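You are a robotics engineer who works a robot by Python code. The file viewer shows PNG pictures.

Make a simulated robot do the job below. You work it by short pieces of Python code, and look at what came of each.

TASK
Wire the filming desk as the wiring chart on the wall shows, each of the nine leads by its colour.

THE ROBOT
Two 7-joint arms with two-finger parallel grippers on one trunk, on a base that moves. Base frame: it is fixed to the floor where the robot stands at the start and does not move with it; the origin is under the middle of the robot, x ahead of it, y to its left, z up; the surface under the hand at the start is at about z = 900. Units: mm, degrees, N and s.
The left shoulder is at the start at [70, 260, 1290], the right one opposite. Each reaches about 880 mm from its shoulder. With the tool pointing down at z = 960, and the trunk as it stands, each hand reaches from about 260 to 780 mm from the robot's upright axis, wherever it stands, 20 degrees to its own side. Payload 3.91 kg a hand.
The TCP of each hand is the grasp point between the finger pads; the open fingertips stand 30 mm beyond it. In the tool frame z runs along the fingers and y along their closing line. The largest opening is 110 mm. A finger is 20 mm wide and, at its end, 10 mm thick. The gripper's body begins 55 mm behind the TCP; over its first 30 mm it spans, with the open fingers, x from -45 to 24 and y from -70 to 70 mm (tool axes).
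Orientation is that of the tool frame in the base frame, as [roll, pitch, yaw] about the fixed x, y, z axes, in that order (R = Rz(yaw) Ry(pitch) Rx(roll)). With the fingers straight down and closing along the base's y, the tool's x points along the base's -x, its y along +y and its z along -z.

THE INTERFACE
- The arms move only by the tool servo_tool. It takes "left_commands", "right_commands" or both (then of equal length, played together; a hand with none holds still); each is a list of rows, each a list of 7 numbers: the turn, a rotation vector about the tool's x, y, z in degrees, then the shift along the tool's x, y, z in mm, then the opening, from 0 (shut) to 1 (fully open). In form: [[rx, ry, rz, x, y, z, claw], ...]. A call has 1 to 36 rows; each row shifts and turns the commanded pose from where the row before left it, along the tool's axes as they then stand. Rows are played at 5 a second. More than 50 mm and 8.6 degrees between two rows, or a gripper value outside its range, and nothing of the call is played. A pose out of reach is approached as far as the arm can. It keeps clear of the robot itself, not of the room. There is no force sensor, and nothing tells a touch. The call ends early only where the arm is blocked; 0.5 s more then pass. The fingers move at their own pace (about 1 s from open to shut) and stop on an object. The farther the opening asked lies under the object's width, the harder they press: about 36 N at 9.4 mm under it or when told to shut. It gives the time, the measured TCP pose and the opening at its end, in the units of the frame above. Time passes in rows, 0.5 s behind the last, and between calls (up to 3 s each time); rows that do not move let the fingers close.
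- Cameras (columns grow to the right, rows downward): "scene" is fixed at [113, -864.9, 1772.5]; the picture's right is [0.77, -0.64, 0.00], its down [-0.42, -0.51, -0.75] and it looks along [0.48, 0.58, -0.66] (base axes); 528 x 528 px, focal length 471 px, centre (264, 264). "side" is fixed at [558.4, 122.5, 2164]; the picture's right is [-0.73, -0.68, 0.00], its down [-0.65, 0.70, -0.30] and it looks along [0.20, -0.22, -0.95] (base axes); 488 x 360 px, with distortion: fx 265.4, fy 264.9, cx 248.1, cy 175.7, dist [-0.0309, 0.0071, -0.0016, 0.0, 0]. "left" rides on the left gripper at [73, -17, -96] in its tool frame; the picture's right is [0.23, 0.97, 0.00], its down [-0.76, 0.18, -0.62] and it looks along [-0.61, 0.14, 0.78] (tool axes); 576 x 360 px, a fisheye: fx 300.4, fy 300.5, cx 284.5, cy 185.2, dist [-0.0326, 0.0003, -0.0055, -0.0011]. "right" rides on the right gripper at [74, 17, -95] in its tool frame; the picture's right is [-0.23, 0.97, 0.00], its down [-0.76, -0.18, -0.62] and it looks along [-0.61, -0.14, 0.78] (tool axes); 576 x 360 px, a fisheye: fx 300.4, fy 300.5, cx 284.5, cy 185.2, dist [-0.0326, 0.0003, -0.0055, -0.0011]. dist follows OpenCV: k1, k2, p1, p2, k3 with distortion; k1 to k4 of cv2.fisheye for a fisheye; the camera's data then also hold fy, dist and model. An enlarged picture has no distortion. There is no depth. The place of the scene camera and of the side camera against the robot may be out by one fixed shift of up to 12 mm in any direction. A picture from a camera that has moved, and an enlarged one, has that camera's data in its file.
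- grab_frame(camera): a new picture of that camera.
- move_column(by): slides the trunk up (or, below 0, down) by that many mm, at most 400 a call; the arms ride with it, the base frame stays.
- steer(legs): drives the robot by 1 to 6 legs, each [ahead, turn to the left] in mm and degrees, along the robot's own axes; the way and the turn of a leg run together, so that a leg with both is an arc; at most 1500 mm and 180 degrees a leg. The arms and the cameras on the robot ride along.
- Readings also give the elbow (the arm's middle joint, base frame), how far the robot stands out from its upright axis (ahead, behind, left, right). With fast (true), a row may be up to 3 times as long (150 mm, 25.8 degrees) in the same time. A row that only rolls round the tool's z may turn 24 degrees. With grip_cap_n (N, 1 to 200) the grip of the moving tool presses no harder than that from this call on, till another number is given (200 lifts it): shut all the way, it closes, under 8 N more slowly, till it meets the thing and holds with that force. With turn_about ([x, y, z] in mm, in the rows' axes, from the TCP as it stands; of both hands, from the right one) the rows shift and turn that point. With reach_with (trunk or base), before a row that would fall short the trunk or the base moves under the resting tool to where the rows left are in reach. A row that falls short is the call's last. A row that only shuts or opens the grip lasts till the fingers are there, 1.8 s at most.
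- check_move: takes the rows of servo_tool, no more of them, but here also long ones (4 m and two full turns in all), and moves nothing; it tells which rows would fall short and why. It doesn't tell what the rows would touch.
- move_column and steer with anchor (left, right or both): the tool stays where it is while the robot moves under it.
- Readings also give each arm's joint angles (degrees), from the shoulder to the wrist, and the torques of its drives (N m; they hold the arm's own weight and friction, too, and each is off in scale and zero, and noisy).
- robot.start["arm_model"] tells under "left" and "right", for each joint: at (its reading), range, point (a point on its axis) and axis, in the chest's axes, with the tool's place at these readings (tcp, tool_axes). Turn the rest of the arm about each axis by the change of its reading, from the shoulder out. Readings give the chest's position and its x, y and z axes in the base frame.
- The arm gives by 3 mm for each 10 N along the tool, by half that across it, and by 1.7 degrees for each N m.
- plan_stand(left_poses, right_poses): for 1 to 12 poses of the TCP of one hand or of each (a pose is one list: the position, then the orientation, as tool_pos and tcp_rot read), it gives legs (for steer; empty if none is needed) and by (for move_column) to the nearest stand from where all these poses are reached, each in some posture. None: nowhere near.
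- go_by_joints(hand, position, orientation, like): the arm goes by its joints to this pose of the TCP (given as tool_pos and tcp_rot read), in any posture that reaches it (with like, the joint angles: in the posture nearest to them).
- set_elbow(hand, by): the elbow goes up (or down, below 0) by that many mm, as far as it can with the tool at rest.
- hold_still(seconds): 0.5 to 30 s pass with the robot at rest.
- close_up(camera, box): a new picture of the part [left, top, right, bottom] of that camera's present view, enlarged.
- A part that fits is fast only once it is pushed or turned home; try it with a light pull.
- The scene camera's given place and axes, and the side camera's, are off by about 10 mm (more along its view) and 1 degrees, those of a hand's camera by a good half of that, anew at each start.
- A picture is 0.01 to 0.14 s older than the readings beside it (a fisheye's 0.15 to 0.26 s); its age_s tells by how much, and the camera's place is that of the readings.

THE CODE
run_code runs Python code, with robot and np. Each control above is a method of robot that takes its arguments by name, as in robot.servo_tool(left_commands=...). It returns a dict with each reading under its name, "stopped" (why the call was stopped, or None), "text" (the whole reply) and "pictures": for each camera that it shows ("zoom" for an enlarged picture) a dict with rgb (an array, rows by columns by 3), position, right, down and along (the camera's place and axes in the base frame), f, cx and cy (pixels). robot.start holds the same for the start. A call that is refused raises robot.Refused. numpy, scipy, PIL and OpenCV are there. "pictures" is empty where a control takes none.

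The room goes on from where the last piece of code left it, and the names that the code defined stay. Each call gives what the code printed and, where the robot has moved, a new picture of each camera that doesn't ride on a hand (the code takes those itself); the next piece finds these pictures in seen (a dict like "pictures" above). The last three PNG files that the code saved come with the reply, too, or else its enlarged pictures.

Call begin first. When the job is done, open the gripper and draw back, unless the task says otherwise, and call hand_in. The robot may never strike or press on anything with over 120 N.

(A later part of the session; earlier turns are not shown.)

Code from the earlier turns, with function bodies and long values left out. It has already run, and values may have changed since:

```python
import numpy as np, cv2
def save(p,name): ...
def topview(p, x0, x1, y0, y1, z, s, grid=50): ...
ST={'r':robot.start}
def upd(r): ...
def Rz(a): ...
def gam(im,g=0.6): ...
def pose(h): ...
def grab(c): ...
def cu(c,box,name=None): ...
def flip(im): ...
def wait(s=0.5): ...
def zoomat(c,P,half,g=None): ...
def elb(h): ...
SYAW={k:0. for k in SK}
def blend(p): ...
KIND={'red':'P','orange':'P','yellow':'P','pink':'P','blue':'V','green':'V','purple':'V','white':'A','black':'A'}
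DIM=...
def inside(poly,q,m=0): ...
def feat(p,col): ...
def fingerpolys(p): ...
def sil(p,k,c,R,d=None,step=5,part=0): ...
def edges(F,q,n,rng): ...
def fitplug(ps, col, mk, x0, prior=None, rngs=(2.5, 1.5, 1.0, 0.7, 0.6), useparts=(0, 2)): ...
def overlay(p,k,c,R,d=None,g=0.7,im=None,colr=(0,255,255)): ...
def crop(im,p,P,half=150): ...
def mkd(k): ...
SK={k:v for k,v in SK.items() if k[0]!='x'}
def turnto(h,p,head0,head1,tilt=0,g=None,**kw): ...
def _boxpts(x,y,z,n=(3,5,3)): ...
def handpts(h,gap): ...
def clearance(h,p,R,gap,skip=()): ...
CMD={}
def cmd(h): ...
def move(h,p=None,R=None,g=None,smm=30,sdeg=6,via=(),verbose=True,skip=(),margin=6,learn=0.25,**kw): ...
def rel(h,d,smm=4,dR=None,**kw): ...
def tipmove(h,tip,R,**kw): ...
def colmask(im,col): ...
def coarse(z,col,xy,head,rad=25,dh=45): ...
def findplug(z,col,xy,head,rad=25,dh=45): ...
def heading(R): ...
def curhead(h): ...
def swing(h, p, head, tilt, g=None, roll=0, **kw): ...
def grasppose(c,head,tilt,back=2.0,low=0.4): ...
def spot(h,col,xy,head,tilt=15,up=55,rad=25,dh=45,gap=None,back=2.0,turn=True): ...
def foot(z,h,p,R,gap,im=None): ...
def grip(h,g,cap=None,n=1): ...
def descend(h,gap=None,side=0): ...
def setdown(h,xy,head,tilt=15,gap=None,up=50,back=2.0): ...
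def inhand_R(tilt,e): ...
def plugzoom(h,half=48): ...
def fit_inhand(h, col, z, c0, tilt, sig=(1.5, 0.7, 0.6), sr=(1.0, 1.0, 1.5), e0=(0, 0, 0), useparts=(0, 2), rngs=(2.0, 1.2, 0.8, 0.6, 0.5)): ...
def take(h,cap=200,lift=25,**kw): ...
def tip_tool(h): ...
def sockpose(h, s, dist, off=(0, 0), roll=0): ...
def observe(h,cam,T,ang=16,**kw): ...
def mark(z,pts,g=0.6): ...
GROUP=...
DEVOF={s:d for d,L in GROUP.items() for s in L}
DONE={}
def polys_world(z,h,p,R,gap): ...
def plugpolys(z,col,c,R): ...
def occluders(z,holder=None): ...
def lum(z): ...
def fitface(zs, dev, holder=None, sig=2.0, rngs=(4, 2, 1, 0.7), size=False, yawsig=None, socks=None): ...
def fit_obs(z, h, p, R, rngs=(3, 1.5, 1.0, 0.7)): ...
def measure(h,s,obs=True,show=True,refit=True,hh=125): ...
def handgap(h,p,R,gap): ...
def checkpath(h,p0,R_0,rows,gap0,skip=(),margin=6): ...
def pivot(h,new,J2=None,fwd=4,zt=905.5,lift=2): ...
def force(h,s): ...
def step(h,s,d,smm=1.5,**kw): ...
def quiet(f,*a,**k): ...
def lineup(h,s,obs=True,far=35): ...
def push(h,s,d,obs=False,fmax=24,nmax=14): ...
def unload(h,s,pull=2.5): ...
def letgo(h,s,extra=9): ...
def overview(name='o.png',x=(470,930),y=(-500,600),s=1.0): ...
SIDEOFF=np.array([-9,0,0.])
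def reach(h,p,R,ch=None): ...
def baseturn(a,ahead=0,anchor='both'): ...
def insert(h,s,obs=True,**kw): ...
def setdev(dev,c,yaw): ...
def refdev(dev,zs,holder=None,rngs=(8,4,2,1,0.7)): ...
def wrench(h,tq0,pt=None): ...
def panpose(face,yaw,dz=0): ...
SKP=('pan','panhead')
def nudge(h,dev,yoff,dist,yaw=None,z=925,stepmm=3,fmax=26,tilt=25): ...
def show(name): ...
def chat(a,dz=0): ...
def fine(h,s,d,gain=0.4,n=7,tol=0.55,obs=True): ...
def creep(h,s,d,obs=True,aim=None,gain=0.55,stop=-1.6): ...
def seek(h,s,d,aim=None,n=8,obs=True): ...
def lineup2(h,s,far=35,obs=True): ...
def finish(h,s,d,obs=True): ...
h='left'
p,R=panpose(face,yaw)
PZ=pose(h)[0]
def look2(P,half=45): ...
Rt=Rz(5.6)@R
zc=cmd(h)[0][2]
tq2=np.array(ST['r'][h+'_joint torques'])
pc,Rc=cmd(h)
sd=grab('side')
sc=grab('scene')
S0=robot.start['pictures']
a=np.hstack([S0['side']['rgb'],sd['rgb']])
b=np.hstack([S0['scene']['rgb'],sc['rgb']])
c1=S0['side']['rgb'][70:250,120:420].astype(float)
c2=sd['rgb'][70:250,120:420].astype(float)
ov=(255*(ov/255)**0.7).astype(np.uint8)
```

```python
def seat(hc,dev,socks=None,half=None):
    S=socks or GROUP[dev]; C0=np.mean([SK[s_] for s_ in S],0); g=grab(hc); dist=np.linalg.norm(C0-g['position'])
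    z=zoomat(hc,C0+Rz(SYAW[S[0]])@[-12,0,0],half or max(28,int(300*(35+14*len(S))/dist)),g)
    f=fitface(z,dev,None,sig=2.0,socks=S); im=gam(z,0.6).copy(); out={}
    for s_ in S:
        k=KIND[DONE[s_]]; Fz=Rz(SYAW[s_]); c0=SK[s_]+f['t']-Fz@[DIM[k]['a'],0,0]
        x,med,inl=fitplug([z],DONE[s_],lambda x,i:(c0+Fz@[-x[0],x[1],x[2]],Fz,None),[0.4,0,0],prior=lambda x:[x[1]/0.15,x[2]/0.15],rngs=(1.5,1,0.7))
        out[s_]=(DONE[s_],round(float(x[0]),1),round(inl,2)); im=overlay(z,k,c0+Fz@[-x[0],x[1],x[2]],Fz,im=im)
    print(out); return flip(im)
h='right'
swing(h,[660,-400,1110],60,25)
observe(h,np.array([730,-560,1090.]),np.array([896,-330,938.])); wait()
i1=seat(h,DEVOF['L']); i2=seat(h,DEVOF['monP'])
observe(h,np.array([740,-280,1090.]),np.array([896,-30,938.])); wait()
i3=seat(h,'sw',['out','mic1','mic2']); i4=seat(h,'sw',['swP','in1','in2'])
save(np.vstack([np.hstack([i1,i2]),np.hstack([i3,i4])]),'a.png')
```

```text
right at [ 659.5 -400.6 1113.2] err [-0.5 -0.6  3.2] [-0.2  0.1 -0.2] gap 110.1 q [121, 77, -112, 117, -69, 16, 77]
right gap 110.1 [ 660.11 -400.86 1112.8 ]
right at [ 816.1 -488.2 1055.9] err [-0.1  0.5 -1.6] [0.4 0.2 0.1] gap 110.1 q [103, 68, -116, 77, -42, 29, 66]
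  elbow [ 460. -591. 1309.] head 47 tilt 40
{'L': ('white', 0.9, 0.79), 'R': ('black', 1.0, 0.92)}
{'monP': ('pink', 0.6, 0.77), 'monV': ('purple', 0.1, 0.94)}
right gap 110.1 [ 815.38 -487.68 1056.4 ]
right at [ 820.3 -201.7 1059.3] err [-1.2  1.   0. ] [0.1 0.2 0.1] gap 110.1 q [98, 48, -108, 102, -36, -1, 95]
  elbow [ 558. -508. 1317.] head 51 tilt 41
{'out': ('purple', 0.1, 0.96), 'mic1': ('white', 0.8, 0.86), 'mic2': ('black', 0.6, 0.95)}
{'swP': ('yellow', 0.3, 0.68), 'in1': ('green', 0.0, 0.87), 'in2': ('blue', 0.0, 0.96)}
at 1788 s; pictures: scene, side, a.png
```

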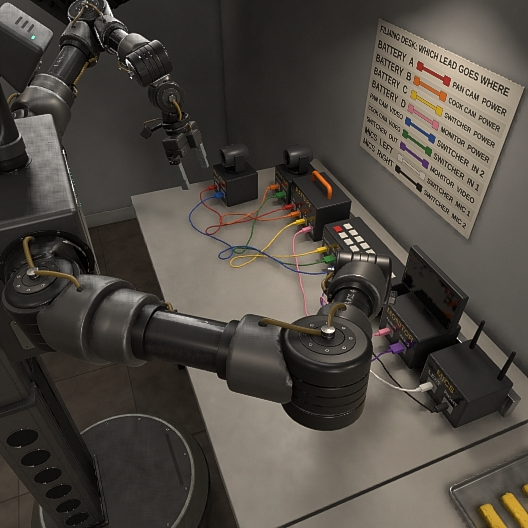

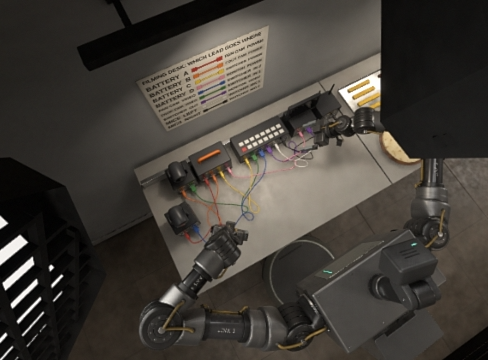

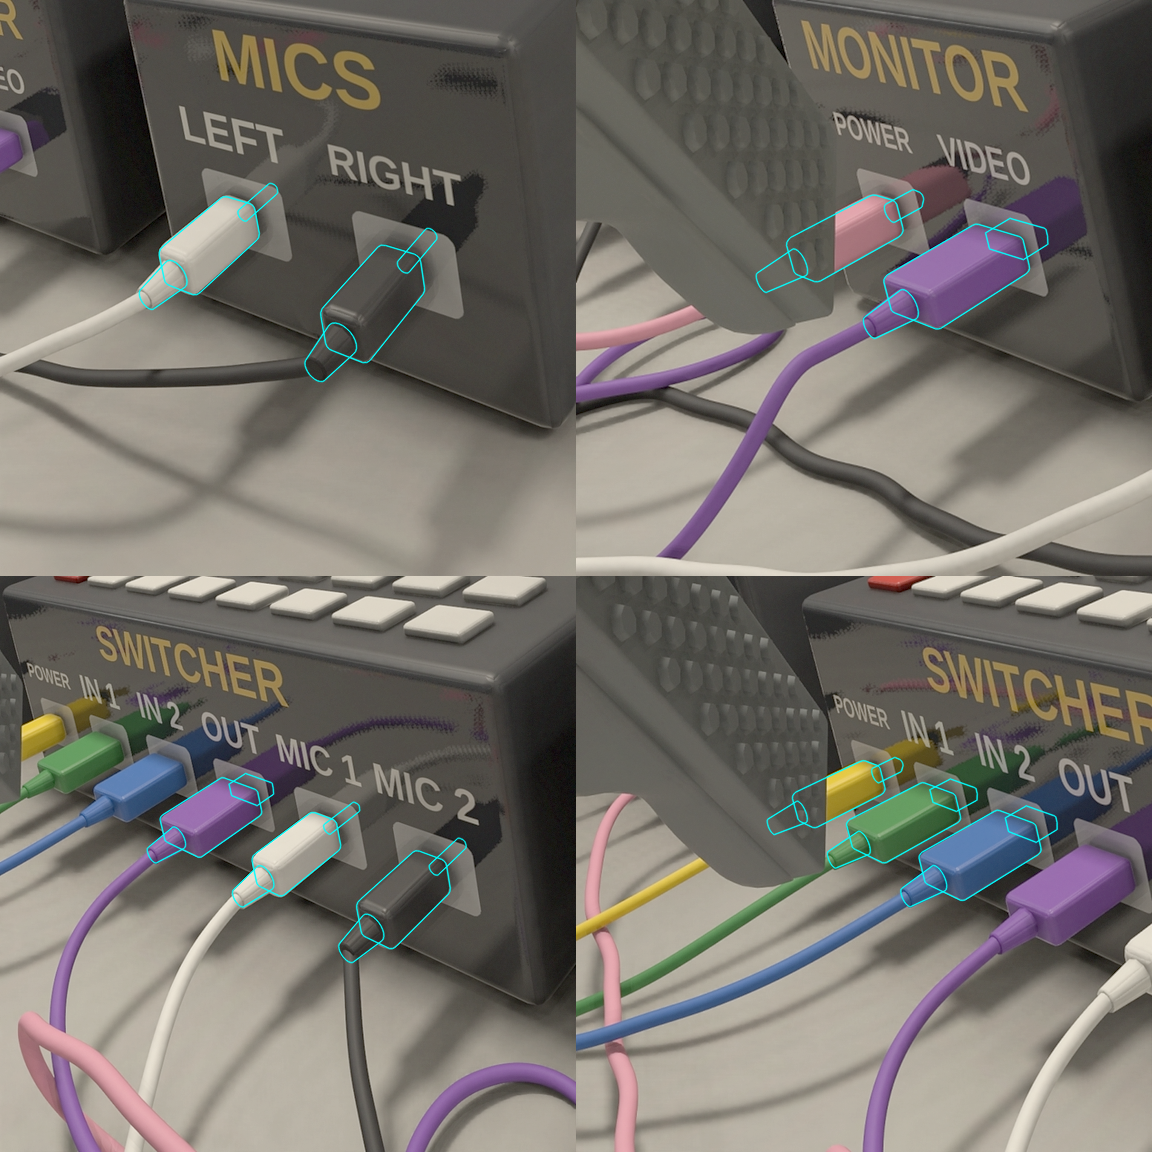

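```python
swing('left',[580,380,1130],-40,15)
observe('right',np.array([740,-30,1090.]),np.array([896,290,938.])); wait()
i1=seat('right','bat'); i2=seat('right','cook')
observe('right',np.array([740,-280,1110.]),np.array([896,-30,938.]))
swing('left',[620,400,1080],-10,30); wait()
z1=zoomat('left',[714,461,938],120); refdev('pan',[z1],'left',rngs=(4,2,1,0.7))
i3=seat('left','pan')
i4=cv2.resize(gam(zoomat('scene',[700,461,938],18),0.6),(576,576))
save(np.vstack([np.hstack([i1,i2]),np.hstack([i3,i4])]),'b.png')
cc=np.mean([SK['panP'],SK['panV']],0); print('pan cam centre off by',np.linalg.norm((cc+Rz(SYAW['panP'])@[60,0,0]-(np.array([721.7,452,938])+Rz(6)@[60,0,0]))[:2]))
```

```text
left at [ 579.1  379.5 1127.7] err [-0.9 -0.5 -2.3] [-0.1  0.1 -0.1] gap 104.9 q [129, 67, -116, 135, -73, 11, 116]
right gap 110.1 [ 818.88 -201.9  1059.6 ]
right at [ 812.6   55.  1066.3] err [-1.5 -2.  -1.1] [0.2 0.1 0.2] gap 110.1 q [93, 17, -103, 93, -35, -13, 107]
  elbow [ 650. -324. 1304.] head 57 tilt 45
{'A': ('red', 0.8, 0.79), 'B': ('orange', 1.0, 0.8), 'C': ('yellow', 0.9, 0.94), 'D': ('pink', 0.6, 0.58)}
{'cookP': ('orange', 0.9, 0.94), 'cookV': ('green', 0.0, 0.94)}
right gap 110.1 [ 812.07   54.81 1066.  ]
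right at [ 823.2 -204.8 1074. ] err [ 2.8 -0.7  0.5] [ 0.   0.1 -0.1] gap 110.1 q [99, 47, -107, 100, -41, 0, 96]
  elbow [ 562. -501. 1329.] head 51 tilt 38
left at [ 622.6  399.  1079.2] err [ 2.6 -1.  -0.8] [-0.2 -0.1  0.1] gap 104.9 q [118, 72, -120, 136, -62, -19, 137]
pan [715.   461.22 938.56] 6.11 104 0.06 0.79
pan [714.95 461.22 938.57] 6.05 88 0.08 0.75
{'panP': ('red', 1.3, 0.66), 'panV': ('blue', 0.0, 0.81)}
pan cam centre off by 11.47360263720689
at 1797 s; pictures: scene, side, b.png
```

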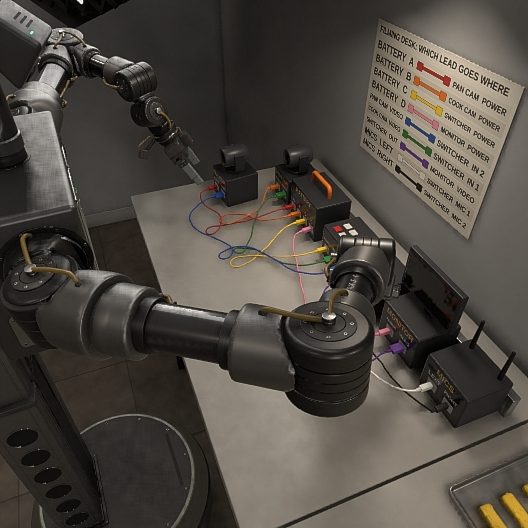

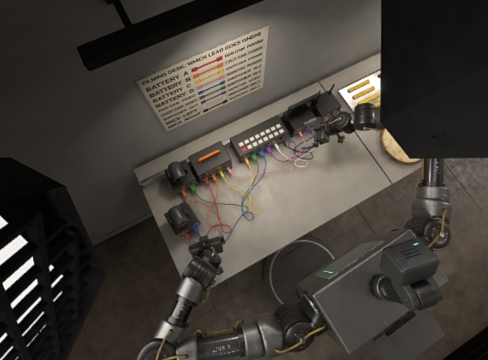

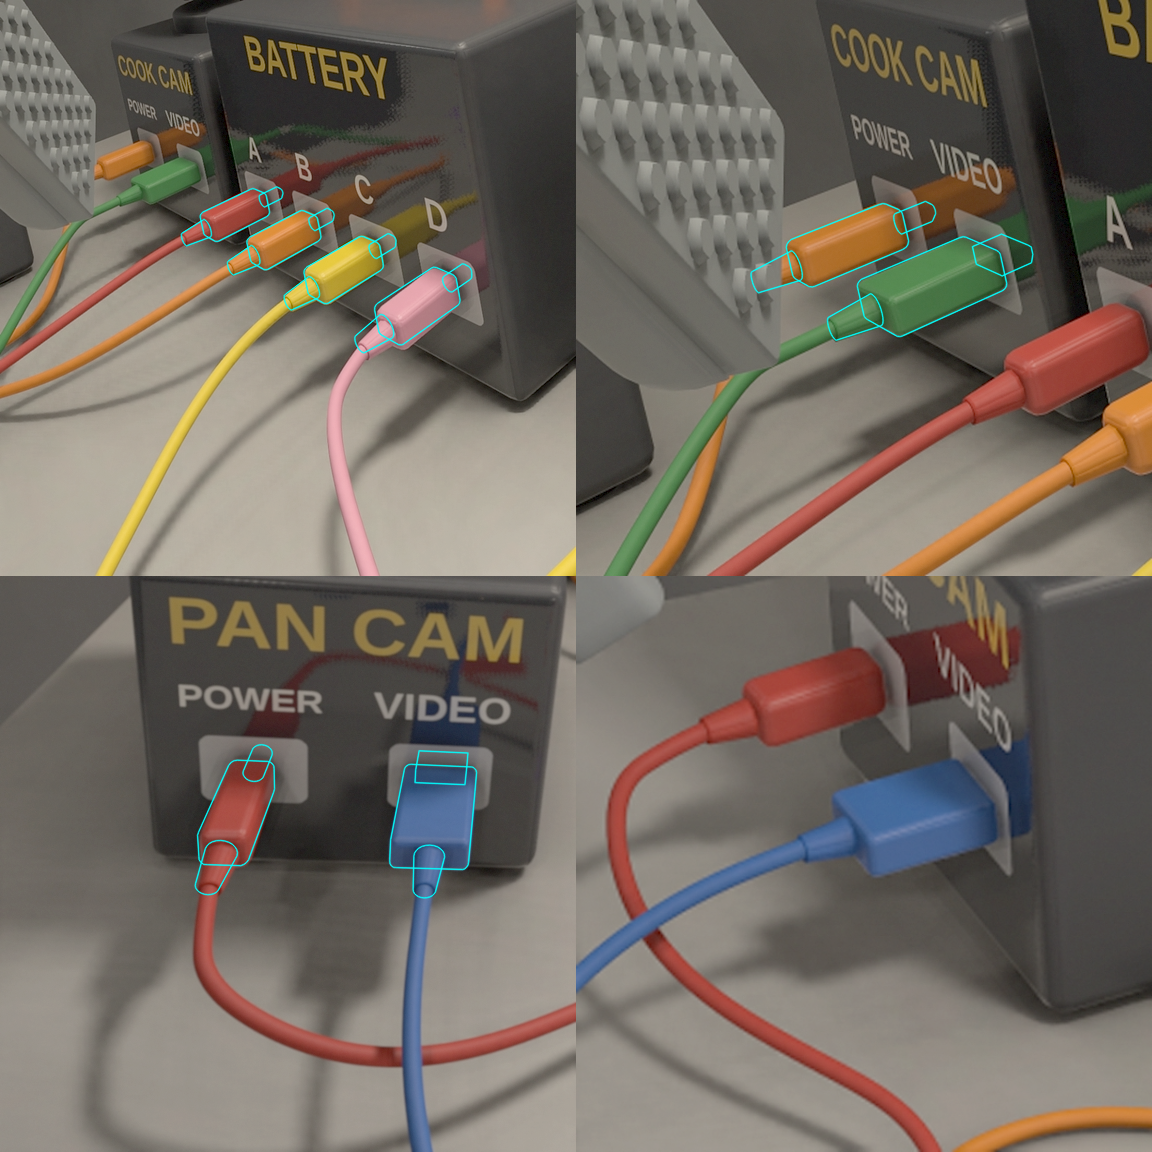

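```python
swing('left',[600,330,1140],-40,15); swing('left',[540,400,1160],-50,10); print(elb('left'))
swing('right',[720,-150,1110],70,35)
observe('right',np.array([640,0,1090.]),np.array([705,470,938.]),ang=20); wait()
i1=seat('right','pan')
z=zoomat('right',SK['panP']+[-12,-10,0],25)
ch=cu('scene',[355,10,528,245])
save(np.hstack([i1,flip(gam(z,0.6))]),'a.png'); save(ch['rgb'],'b.png')
```

```text
left at [ 600.8  328.7 1139.5] err [ 0.8 -1.3 -0.5] [-0.4  0.2 -0.1] gap 104.9 q [125, 58, -113, 134, -70, 10, 125]
left at [ 541.5  398.5 1160.9] err [ 1.5 -1.5  0.9] [-0.2  0.1  0.3] gap 104.9 q [142, 68, -122, 137, -79, 22, 105]
[ 346.  611. 1406.]
right at [ 720.4 -152.  1107.5] err [ 0.4 -2.  -2.5] [ 0.  -0.2 -0.3] gap 110.1 q [105, 47, -105, 117, -47, 5, 96]
right gap 110.1 [ 720.41 -152.17 1107.5 ]
right at [ 681.7  108.  1085.8] err [-2.3  0.2 -0.4] [0.  0.2 0.2] gap 110.1 q [88, 19, -99, 112, -28, -19, 98]
  elbow [ 647. -330. 1279.] head 75 tilt 54
{'panP': ('red', 0.8, 0.59), 'panV': ('blue', -0.2, 0.94)}
at 1805 s; pictures: scene, side, a.png, b.png
```

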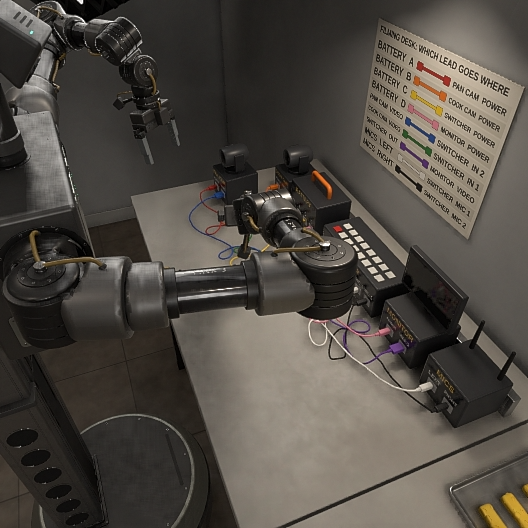

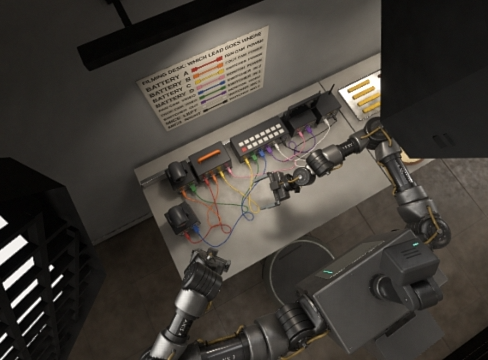

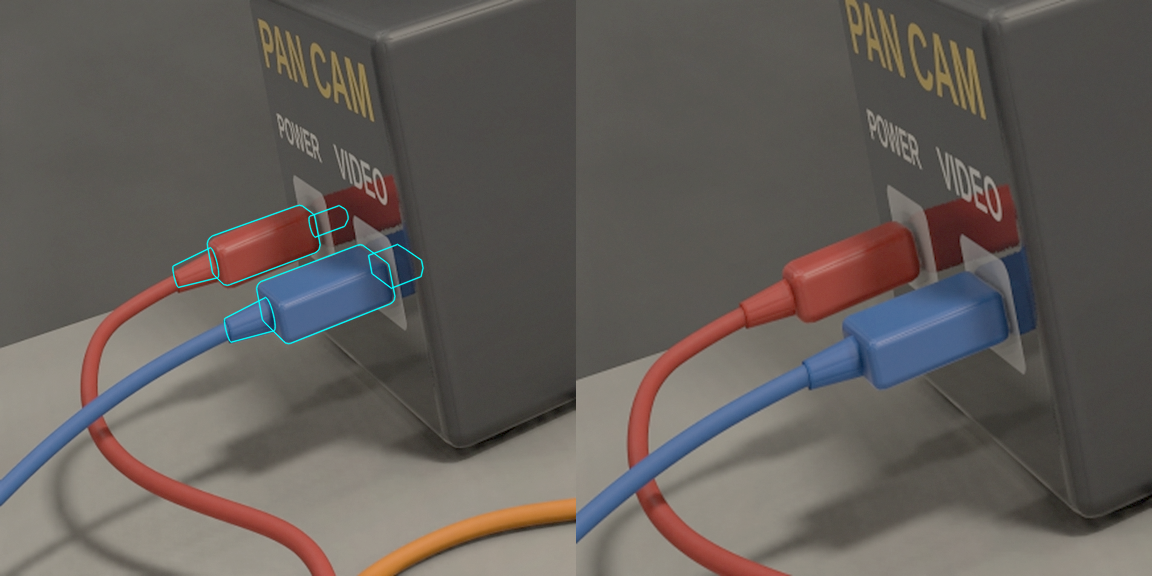

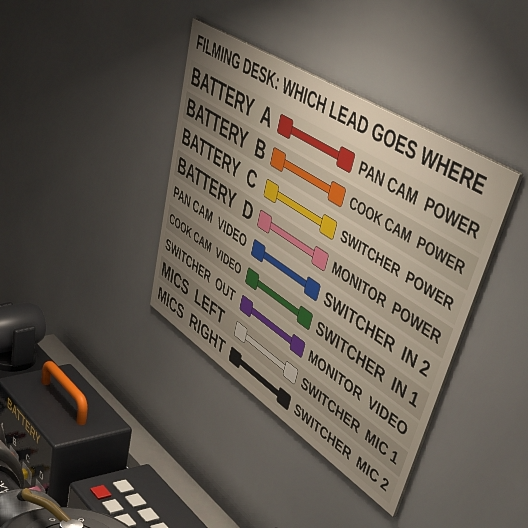

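```python
swing('right',[620,-300,1160],80,15,g=1.0)
grip('left',1.0,cap=200)
r=upd(robot.steer(legs=[[-120,0]])); CMD.clear(); print(r['stopped'],pose('left')[0],pose('right')[0])
robot.hold_still(seconds=5)
sd=grab('side'); z=zoomat('side',[800,30,900],125,sd); z['position']=z['position']+SIDEOFF
save(gam(topview(z,560,1050,-510,600,915,1.2,100),0.75),'o.png')
```

```text
right at [ 618.6 -299.  1159.6] err [-1.4  1.  -0.4] [ 0.2 -0.   0.1] gap 110.1 q [127, 60, -110, 129, -73, 24, 85]
left gap 109.8 [ 541.18  397.99 1160.5 ]
None [ 419.85  393.45 1159.5 ] [ 497.11 -306.4  1159.7 ]
at 1816 s; pictures: scene, side, o.png
```

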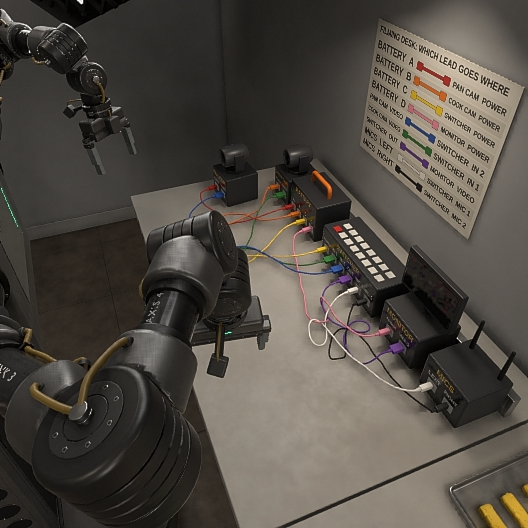

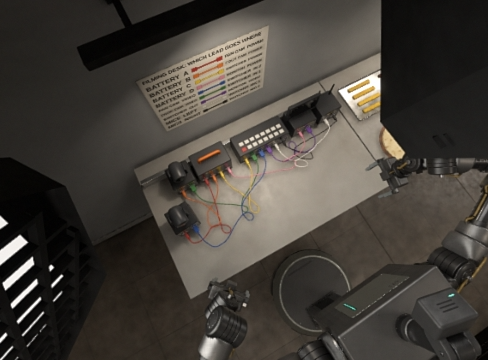

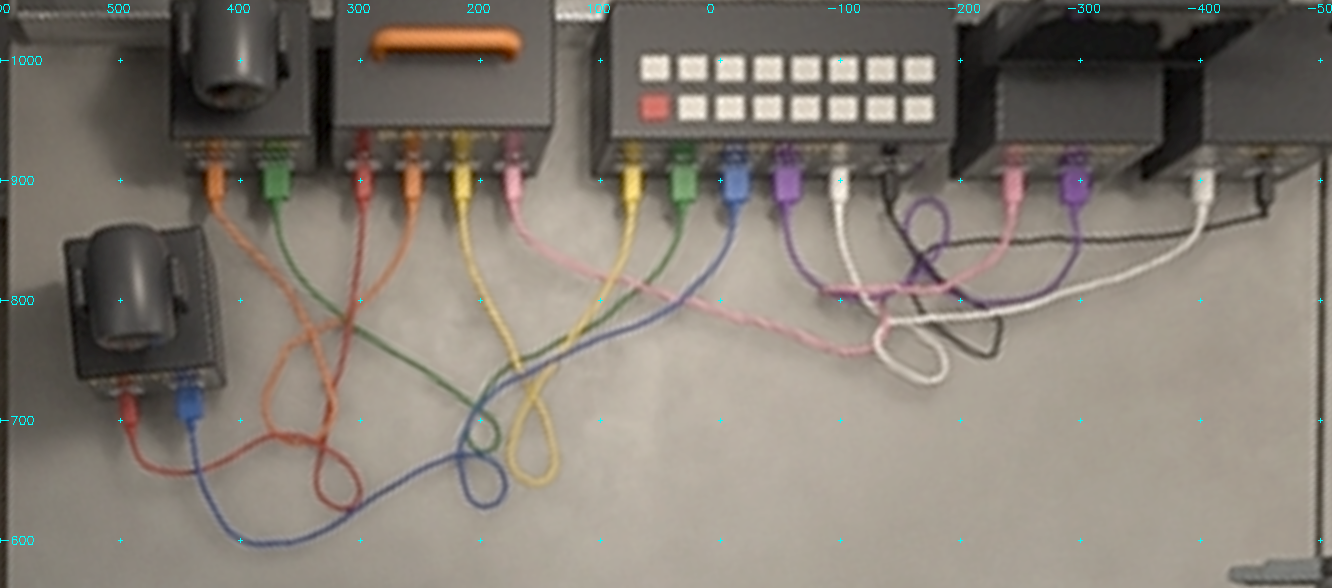

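Request:
hand_in()

```text
Handed in.
```

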